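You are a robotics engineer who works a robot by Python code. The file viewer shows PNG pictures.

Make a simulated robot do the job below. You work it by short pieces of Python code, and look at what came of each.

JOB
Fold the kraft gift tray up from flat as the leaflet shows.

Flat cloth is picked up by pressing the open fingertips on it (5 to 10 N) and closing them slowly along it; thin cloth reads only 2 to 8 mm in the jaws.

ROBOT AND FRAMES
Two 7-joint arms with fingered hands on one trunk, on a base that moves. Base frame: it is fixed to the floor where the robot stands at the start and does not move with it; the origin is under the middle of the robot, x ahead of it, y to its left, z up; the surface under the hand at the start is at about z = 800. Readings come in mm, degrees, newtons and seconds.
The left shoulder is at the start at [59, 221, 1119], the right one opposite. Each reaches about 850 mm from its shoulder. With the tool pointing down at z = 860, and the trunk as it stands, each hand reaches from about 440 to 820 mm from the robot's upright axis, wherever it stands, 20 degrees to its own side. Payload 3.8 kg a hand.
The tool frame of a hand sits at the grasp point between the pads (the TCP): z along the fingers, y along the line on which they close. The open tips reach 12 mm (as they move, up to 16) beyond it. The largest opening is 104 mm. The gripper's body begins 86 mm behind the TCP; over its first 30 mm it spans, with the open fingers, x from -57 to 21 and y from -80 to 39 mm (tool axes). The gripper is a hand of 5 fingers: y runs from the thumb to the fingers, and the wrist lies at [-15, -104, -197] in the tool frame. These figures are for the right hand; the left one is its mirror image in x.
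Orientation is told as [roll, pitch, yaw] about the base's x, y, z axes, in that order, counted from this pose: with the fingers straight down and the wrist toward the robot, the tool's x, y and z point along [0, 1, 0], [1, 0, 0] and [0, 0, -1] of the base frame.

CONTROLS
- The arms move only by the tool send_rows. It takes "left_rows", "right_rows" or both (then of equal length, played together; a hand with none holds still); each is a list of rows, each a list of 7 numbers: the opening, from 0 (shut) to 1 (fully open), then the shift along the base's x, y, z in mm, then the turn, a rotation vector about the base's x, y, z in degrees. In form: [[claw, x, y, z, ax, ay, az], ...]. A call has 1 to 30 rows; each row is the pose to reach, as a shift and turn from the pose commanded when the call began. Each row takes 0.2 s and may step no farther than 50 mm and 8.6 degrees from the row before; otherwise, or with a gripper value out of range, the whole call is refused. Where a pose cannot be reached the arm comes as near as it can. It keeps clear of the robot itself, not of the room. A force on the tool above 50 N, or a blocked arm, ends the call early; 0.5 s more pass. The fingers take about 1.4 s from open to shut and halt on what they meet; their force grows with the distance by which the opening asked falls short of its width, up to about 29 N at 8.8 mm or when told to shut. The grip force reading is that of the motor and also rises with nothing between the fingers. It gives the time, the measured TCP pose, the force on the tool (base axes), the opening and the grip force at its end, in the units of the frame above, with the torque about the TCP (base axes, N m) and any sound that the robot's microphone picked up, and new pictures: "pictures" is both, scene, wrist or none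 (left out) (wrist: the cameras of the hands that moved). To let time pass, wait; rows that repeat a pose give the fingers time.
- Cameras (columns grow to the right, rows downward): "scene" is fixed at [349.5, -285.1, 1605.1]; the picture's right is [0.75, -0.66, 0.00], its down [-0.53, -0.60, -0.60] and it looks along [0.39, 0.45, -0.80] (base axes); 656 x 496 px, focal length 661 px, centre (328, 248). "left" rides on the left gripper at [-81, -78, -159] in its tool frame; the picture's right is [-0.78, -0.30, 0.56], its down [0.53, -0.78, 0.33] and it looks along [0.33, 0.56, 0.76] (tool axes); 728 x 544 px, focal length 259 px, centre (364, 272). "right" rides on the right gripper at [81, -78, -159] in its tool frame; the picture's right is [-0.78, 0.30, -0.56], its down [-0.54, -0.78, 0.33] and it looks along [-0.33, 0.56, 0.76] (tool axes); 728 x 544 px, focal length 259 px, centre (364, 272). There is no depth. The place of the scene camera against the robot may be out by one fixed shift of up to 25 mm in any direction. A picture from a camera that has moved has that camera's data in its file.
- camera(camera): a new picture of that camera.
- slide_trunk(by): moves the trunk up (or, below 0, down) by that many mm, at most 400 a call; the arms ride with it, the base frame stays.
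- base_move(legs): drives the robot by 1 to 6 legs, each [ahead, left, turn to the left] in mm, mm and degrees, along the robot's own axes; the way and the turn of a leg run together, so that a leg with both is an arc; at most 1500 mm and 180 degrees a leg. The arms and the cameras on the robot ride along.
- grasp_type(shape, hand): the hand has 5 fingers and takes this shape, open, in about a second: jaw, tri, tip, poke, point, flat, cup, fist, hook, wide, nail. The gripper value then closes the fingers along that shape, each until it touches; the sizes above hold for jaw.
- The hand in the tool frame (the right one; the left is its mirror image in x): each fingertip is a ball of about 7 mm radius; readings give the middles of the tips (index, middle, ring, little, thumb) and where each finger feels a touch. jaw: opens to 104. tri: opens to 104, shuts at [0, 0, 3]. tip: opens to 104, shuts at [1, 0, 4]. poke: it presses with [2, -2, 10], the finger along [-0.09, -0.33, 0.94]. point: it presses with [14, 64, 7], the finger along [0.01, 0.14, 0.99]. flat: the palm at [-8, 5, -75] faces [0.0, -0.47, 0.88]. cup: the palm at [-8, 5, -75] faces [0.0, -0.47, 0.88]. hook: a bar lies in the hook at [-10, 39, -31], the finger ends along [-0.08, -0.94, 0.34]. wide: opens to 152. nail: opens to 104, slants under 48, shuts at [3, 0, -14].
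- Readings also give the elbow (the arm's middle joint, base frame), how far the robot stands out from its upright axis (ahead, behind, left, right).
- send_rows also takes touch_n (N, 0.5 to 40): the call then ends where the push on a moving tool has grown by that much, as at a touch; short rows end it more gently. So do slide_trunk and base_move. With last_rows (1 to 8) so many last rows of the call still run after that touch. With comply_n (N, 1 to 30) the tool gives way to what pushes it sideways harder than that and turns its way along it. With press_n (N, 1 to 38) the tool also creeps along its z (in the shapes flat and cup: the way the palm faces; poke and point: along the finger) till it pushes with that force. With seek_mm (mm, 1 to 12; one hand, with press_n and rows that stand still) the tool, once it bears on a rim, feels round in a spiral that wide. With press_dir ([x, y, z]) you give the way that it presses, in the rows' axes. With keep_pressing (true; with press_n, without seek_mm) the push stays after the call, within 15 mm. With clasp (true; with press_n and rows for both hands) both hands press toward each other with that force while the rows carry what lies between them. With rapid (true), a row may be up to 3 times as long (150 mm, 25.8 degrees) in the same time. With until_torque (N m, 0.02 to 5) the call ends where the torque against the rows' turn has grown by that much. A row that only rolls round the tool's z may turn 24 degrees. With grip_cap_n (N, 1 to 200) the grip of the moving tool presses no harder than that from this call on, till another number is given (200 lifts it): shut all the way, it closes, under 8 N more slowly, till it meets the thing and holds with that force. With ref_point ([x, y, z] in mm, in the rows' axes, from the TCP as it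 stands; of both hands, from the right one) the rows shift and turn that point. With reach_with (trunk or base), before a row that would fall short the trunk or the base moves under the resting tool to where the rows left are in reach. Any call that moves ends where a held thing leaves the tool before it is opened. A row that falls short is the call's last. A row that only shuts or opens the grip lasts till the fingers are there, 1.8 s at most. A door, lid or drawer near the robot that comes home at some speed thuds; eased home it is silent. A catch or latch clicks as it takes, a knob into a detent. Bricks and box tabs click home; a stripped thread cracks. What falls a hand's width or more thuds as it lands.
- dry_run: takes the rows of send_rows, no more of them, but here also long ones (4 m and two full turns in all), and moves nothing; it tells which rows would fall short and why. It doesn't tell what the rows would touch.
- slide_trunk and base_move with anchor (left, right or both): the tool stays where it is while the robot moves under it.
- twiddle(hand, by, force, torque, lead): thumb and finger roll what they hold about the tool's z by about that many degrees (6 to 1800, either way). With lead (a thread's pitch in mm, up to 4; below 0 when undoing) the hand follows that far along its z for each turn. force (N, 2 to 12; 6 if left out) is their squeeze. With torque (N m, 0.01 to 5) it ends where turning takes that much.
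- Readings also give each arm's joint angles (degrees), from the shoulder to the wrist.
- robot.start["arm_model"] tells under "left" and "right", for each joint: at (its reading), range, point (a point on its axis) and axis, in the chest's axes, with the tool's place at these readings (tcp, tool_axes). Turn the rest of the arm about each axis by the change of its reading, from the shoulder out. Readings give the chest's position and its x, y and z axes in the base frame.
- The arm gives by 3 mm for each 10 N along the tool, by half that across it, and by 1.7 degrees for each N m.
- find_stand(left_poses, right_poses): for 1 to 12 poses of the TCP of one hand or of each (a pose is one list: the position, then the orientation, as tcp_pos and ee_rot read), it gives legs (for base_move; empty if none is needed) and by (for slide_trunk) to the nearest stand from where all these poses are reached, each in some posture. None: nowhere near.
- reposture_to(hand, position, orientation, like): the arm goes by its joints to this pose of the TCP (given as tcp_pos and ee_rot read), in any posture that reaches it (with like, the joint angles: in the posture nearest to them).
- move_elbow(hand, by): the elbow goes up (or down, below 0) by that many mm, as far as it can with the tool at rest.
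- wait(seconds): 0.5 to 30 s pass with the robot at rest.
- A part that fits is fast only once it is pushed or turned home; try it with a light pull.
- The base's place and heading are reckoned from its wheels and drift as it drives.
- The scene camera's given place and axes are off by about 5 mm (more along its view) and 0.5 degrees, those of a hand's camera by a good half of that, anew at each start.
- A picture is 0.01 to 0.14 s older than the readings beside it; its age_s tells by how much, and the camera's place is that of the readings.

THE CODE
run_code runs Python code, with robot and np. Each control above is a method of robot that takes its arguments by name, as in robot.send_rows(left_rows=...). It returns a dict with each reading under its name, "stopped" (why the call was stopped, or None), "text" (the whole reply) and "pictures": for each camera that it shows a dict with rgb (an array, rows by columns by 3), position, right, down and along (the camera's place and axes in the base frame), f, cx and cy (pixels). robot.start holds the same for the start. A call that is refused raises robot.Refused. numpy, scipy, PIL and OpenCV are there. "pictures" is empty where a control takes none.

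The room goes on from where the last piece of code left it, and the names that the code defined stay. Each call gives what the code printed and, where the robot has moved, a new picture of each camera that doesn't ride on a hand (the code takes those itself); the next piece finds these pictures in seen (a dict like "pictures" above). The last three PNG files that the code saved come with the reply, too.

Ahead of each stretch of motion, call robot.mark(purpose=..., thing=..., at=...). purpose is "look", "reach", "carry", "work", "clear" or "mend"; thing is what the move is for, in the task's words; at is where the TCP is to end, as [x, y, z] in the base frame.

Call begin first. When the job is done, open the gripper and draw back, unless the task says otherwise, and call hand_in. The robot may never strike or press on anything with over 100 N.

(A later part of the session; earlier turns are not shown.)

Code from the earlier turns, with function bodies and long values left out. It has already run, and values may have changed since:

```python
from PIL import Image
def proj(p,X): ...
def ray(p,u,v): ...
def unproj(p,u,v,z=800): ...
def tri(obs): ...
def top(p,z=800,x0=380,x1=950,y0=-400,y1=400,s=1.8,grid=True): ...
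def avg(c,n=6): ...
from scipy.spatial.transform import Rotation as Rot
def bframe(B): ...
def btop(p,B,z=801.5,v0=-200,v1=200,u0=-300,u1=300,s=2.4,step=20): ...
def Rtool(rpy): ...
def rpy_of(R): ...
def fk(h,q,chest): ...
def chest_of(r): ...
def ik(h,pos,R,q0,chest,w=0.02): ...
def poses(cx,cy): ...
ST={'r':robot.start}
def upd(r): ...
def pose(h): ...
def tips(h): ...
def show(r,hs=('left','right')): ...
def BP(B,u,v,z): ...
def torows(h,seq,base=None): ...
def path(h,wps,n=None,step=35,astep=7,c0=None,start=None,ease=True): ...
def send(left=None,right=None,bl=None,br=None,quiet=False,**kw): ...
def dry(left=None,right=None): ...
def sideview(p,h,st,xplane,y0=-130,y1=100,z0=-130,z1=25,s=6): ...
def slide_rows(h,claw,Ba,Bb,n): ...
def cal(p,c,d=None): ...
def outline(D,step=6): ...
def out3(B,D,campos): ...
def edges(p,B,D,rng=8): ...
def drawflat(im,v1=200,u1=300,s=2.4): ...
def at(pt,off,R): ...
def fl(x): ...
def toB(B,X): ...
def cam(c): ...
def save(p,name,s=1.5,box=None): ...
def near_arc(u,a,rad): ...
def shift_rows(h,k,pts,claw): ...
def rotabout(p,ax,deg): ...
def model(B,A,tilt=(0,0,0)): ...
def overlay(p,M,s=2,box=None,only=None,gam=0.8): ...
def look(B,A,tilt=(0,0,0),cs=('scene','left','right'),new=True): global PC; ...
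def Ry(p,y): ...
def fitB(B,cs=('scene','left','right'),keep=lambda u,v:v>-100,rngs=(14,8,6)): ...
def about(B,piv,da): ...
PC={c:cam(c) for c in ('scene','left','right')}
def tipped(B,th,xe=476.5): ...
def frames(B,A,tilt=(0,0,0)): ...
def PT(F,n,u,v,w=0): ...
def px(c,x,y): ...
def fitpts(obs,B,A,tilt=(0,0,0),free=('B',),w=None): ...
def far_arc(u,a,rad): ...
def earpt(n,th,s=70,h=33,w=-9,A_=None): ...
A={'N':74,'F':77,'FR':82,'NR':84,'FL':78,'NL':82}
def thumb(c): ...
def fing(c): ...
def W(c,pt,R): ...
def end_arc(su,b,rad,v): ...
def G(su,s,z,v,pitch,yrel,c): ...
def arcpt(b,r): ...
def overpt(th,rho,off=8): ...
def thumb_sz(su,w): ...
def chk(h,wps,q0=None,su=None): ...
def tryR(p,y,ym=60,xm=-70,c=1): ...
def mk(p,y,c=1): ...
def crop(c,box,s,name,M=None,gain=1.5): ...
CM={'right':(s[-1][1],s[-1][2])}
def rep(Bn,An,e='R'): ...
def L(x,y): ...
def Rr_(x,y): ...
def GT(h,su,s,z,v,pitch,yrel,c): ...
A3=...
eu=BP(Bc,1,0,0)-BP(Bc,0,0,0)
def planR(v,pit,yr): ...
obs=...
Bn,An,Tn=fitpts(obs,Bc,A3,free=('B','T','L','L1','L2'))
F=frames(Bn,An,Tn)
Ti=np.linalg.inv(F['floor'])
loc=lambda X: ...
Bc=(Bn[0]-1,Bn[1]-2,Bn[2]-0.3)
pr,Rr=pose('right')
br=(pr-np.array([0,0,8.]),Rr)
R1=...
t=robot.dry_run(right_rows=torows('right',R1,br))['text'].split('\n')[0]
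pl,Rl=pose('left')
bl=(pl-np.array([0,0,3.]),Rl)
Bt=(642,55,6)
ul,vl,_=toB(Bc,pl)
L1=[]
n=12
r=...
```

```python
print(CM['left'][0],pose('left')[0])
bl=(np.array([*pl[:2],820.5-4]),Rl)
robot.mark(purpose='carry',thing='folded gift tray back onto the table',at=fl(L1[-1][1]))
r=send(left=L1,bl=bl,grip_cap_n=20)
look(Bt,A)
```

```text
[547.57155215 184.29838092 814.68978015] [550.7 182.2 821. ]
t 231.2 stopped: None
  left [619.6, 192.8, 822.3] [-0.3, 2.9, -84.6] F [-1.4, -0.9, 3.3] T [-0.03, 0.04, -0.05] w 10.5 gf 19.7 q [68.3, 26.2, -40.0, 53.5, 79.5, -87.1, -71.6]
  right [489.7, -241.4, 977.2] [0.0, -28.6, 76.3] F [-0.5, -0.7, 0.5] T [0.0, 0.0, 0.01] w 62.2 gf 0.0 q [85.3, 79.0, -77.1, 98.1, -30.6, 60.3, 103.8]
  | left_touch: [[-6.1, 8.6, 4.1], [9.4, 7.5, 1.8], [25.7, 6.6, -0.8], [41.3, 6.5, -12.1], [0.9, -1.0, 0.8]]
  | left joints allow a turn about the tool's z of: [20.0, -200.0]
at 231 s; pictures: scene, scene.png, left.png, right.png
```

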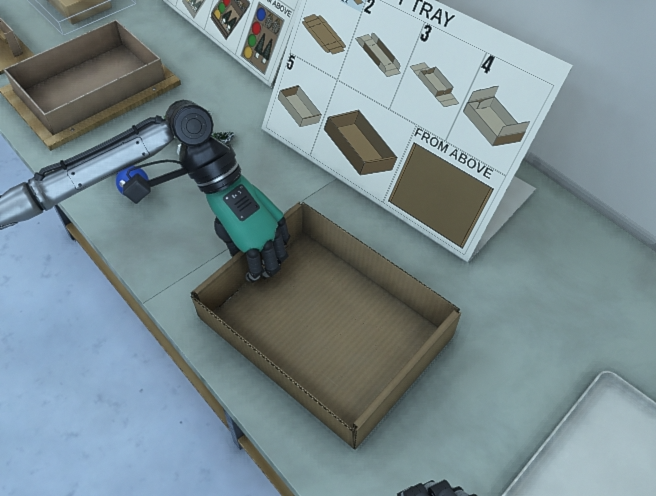

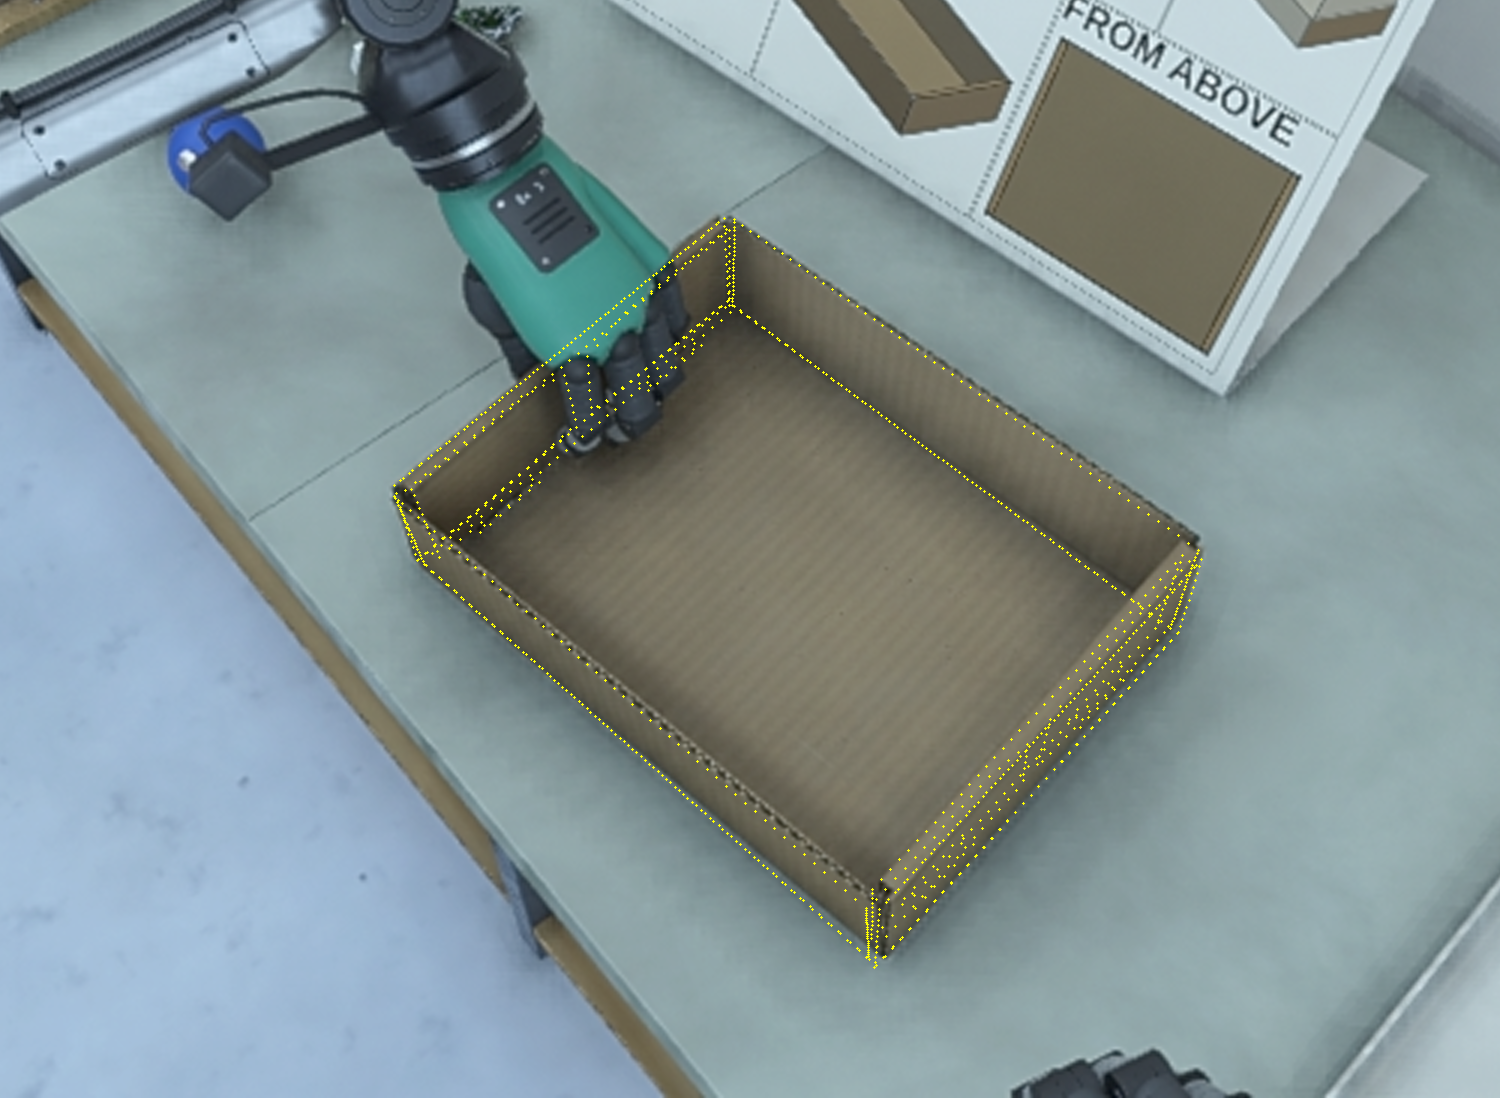

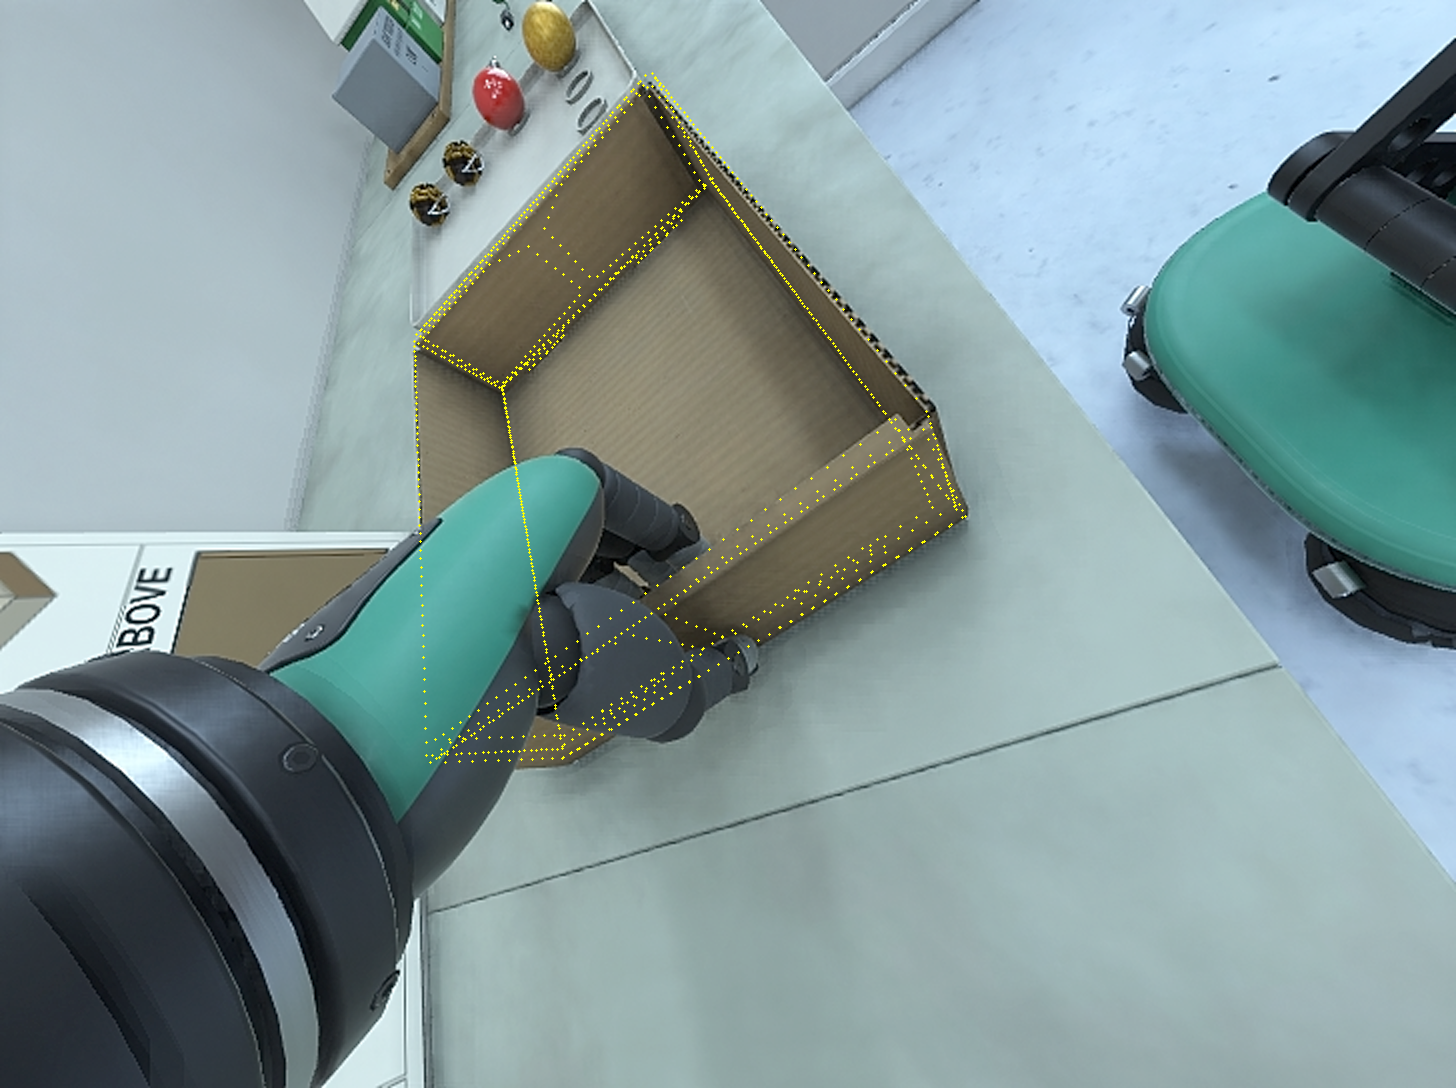

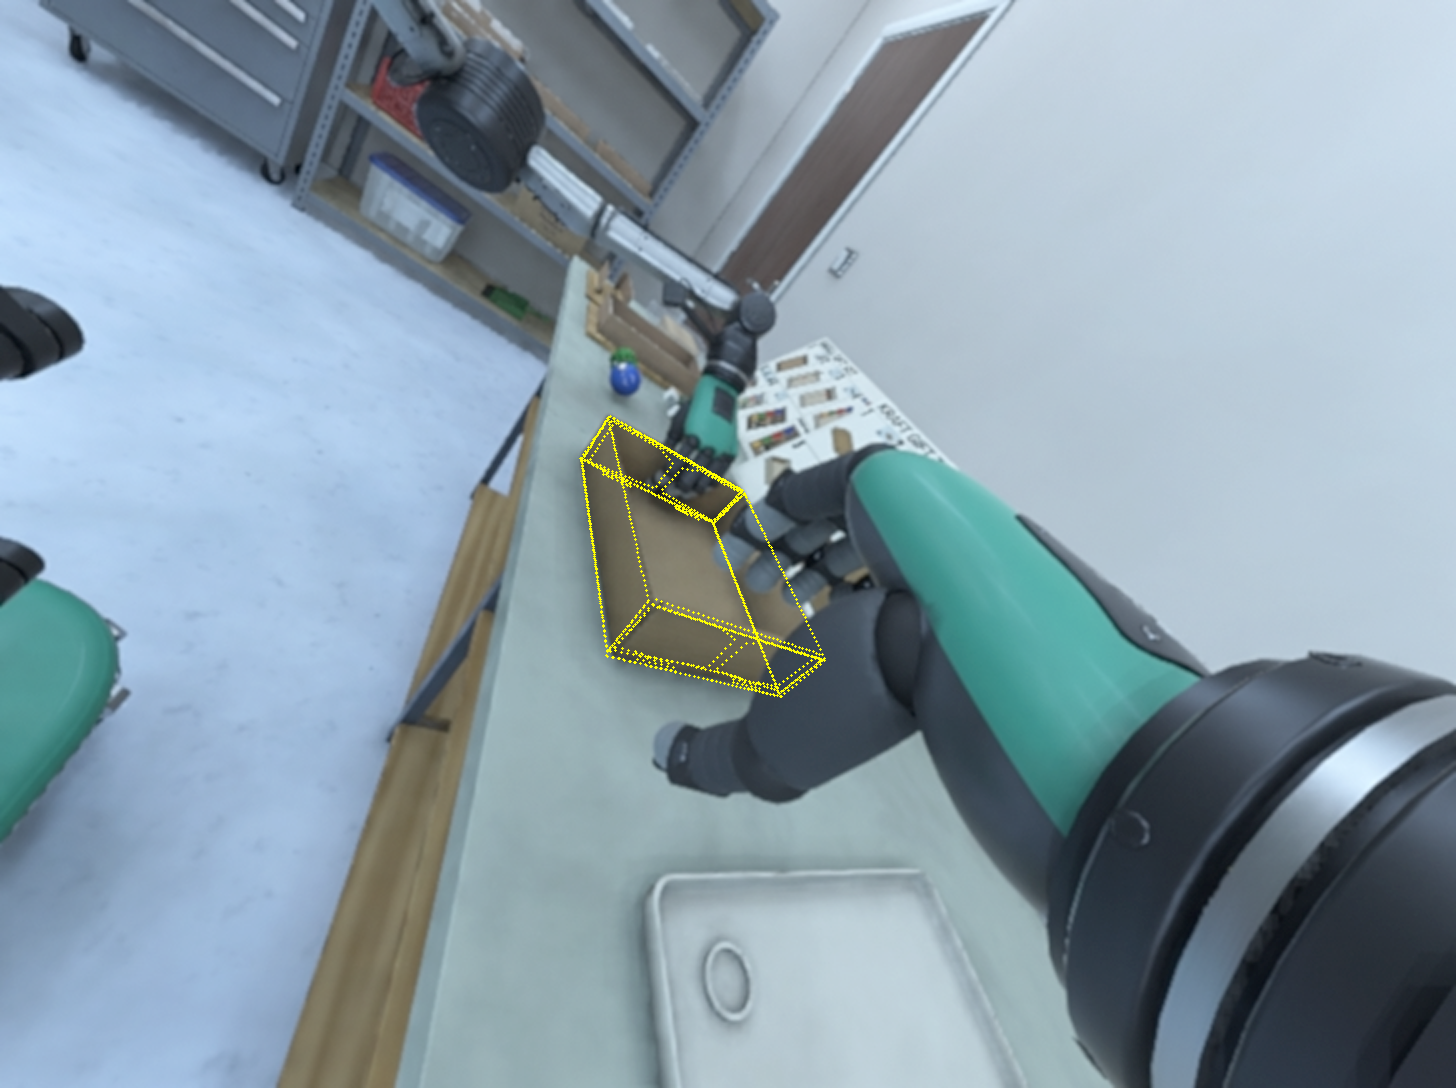

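```python
pl,Rl=pose('left'); bl=(pl-np.array([0,0,2.]),Rl)
e=BP(Bt,1,0,0)-BP(Bt,0,0,0)
p1=pl-e*3
L2=[(.3,bl[0],Rl)]+path('left',[(.33,p1+[0,0,40],Rl),(.4,p1+[0,0,85],Rl),(.6,np.array([500,260,985.]),Ry(-10,-65))],c0=.3,start=bl,step=28)
t=robot.dry_run(left_rows=torows('left',L2,bl))['text'].split('\n')[0]; print(len(L2),t)
if 'every row' in t:
    robot.mark(purpose='clear',thing='left hand away from the tray',at=fl(L2[-1][1]))
    r=send(left=L2,bl=bl,grip_cap_n=200)
    look(Bt,A,cs=('left',))
    crop('scene',(170,180,480,470),4,'a.png',gain=1.7)
    crop('right',(270,190,430,360),7,'b.png',gain=1.7)
```

```text
10 every row is in reach
t 234.7 stopped: None
  left [499.4, 260.1, 983.9] [0.0, -10.0, -64.9] F [0.3, 0.8, 0.4] T [0.04, 0.02, 0.0] w 61.6 gf 0.1 q [44.9, 58.5, -12.6, 103.1, 99.1, -83.3, -37.8]
  right [491.7, -239.9, 977.7] [0.1, -28.6, 76.3] F [0.1, -0.2, 0.2] T [-0.01, -0.05, 0.04] w 62.5 gf 0.0 q [85.5, 79.2, -76.9, 98.4, -30.7, 60.3, 104.1]
  | left joints allow a turn about the tool's z of: [140.0, -200.0]
at 235 s; pictures: scene, left.png, a.png, b.png
```

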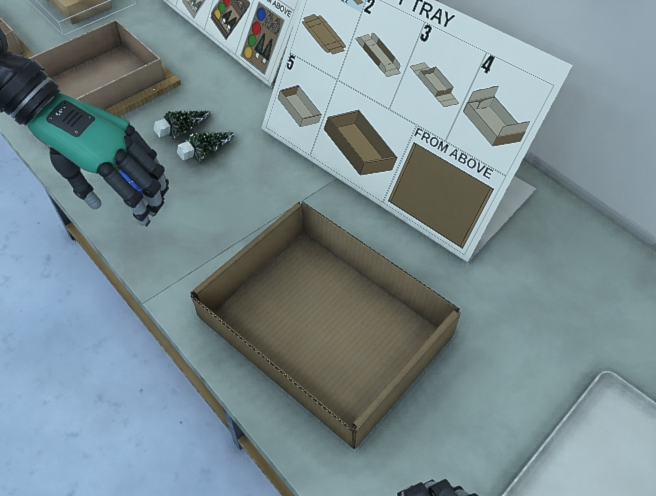

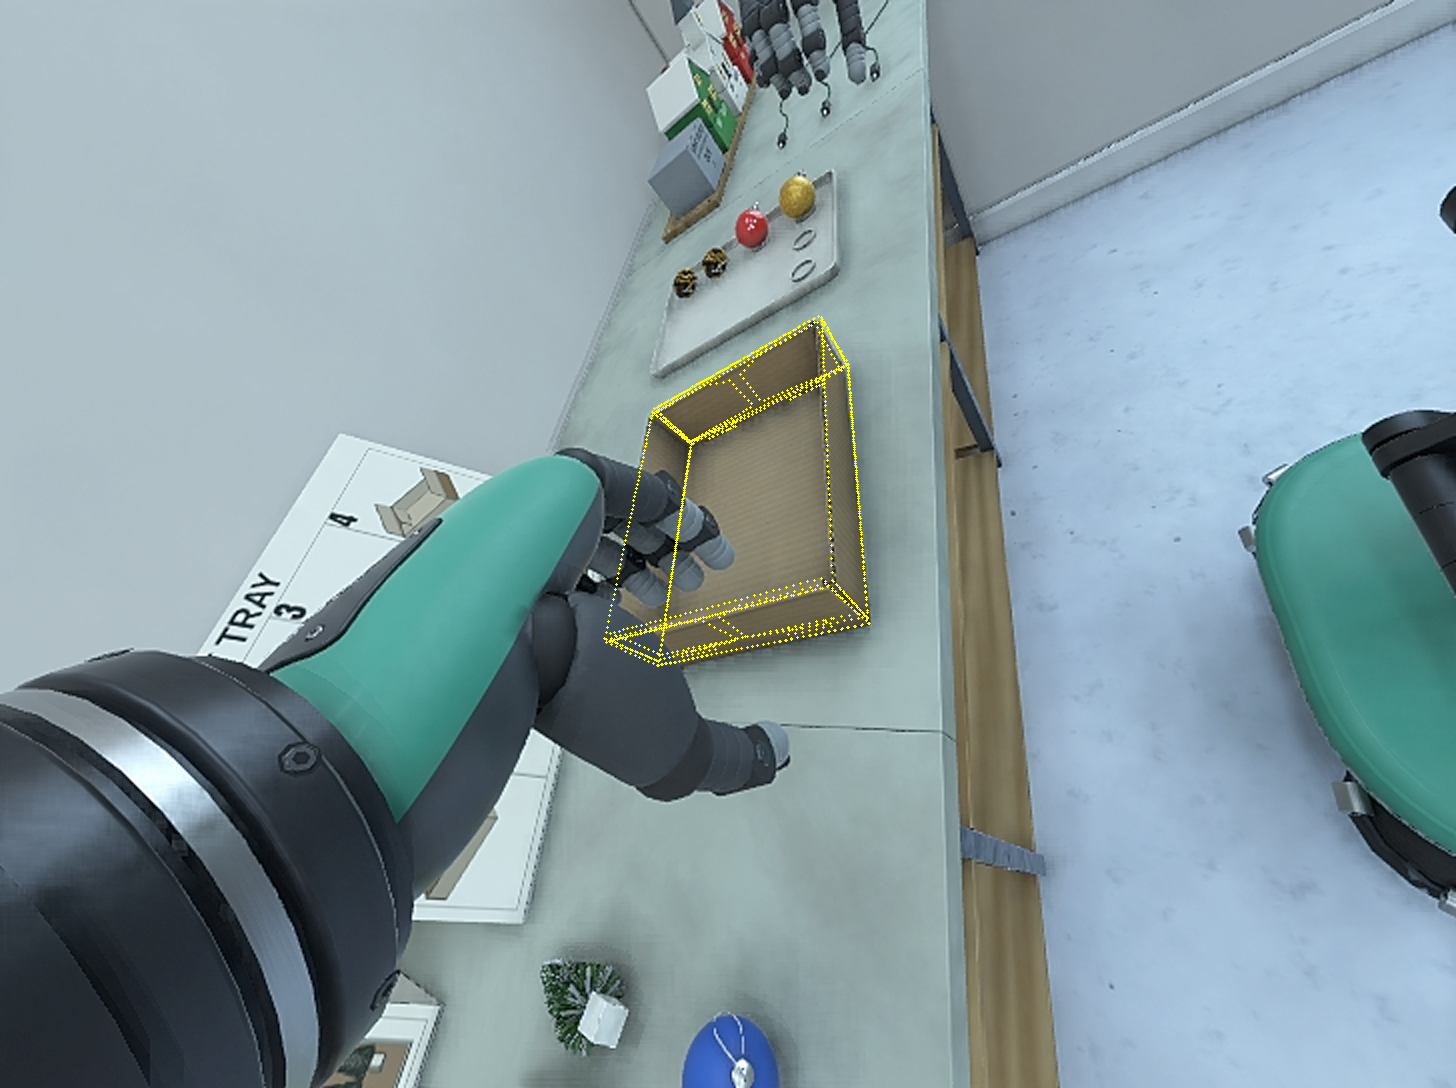

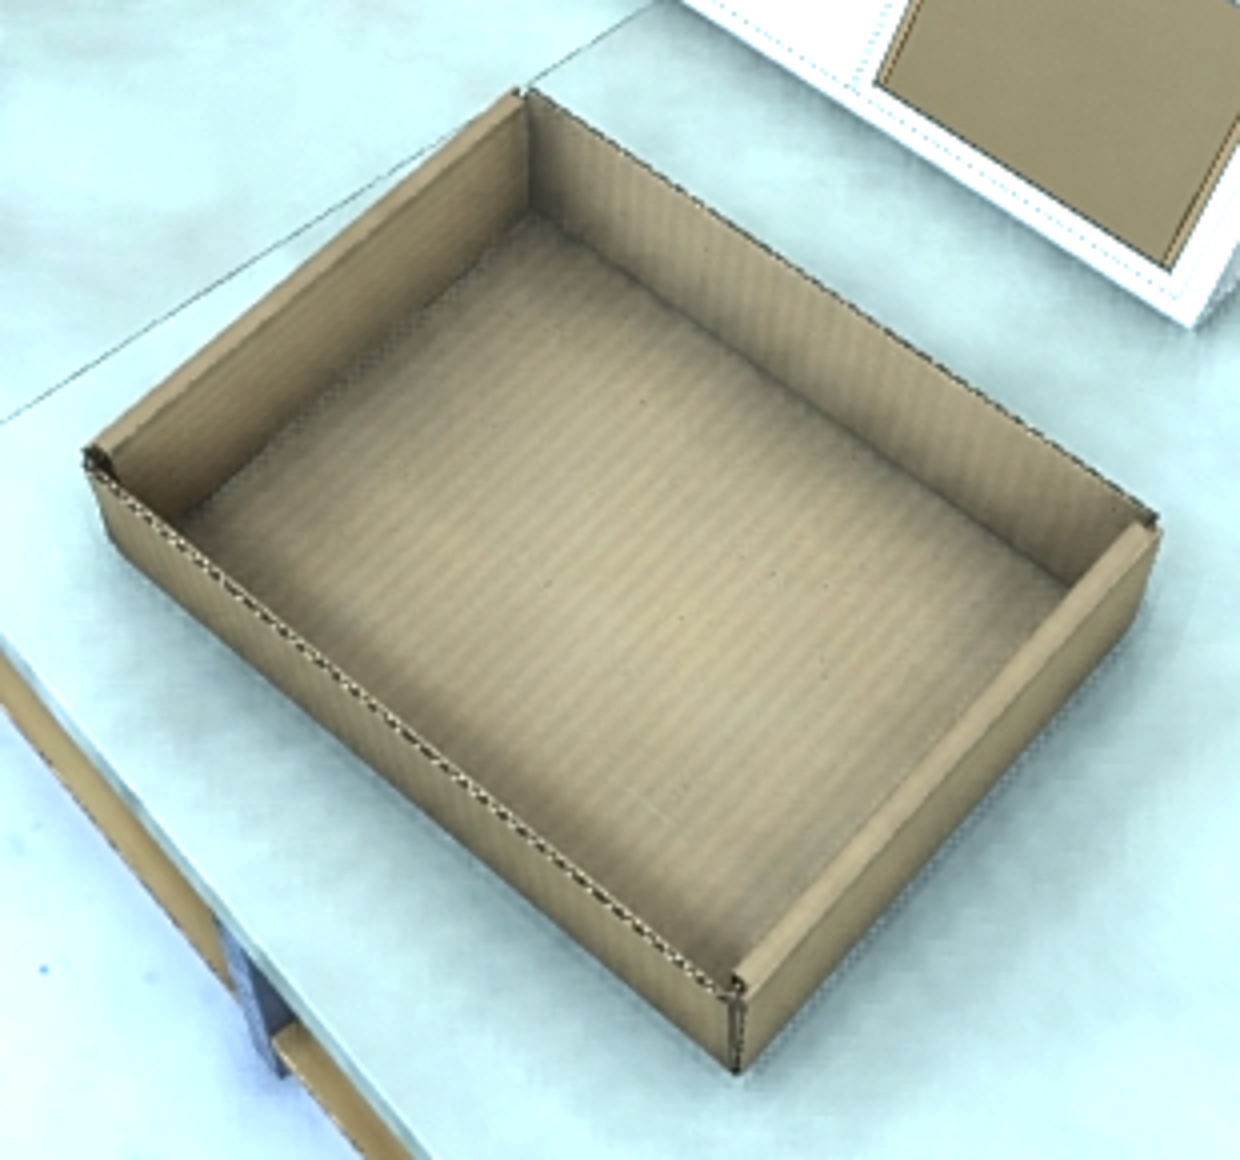

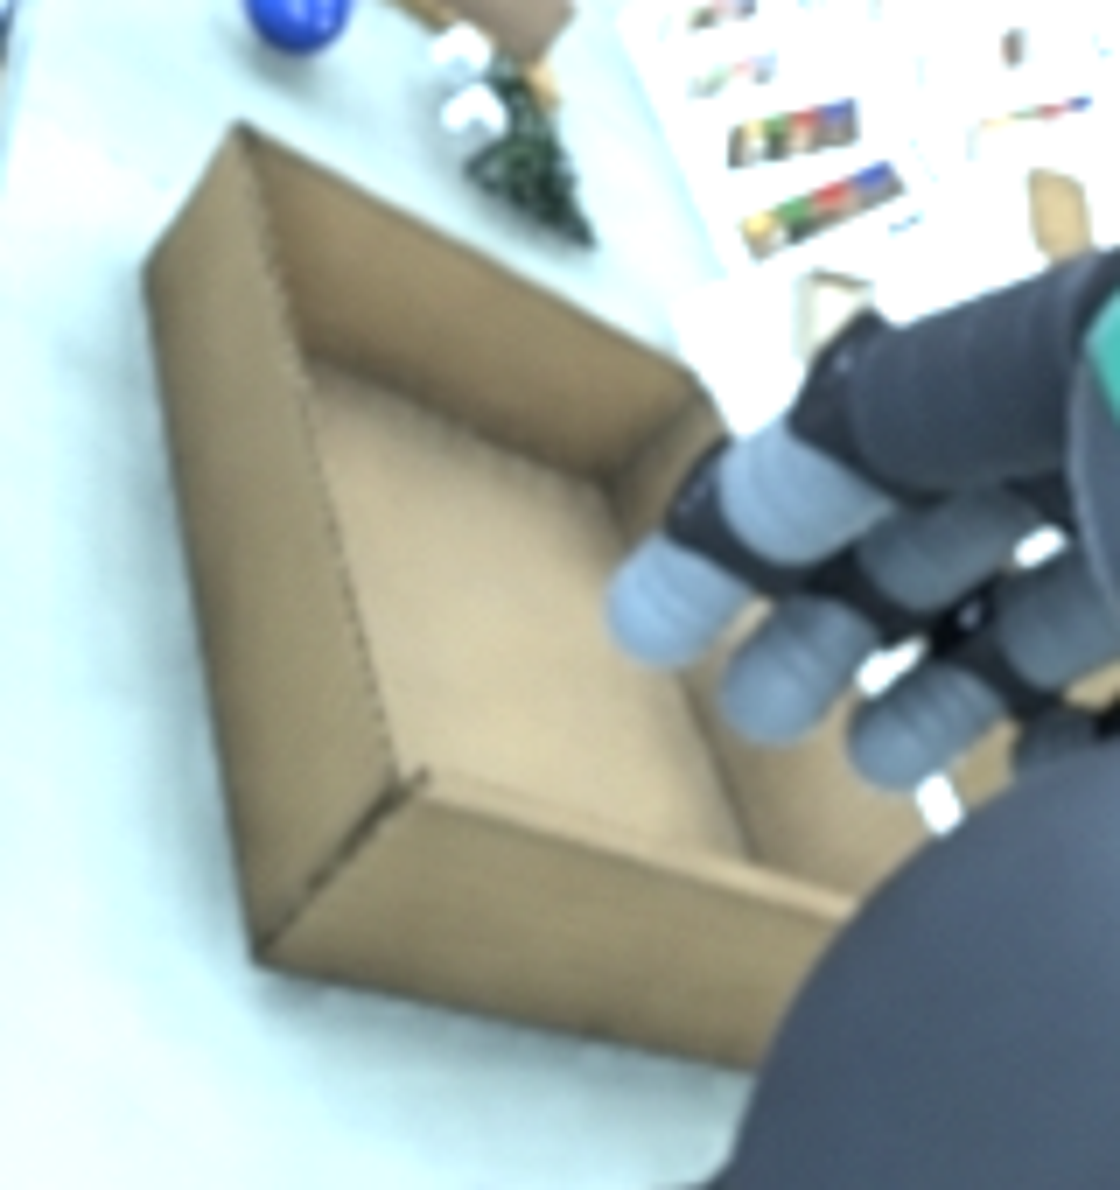

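```python
a=np.array(PC['scene']['rgb'],float)
r=upd(robot.wait(seconds=4)); print([l for l in r['text'].split('\n') if 'heard' in l])
look(Bt,A,cs=())
b=np.array(PC['scene']['rgb'],float)
d=np.abs(a-b*a.mean()/b.mean()).mean(2)[190:460,180:470]; print('tray change: max',d.max().round(1),'px over 20:',(d>20).sum())
Image.fromarray(np.hstack([np.array(robot.start['pictures']['scene']['rgb']),np.clip(b,0,255).astype('uint8')])).save('a.png')
```

```text
[]
tray change: max 13.3 px over 20: 0
at 239 s; pictures: scene, a.png
```

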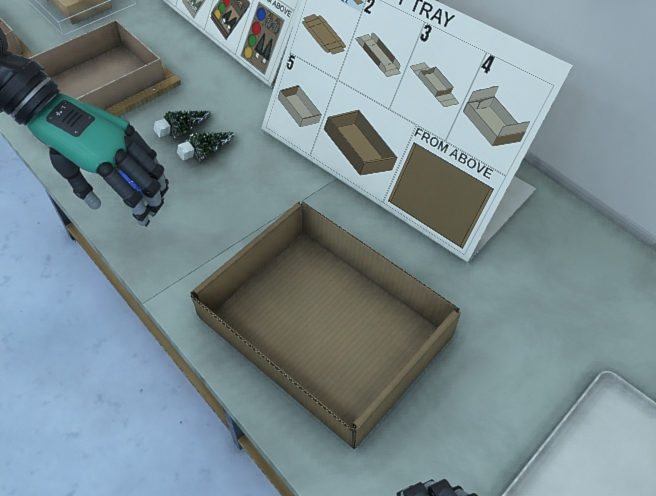

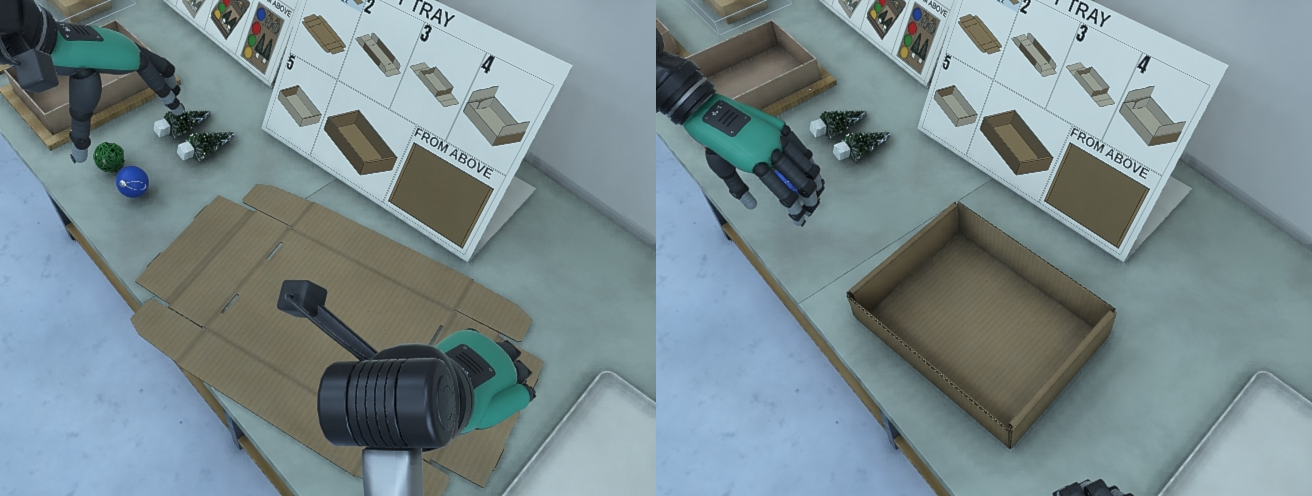

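Request:
hand_in()

```text
Handed in.
```

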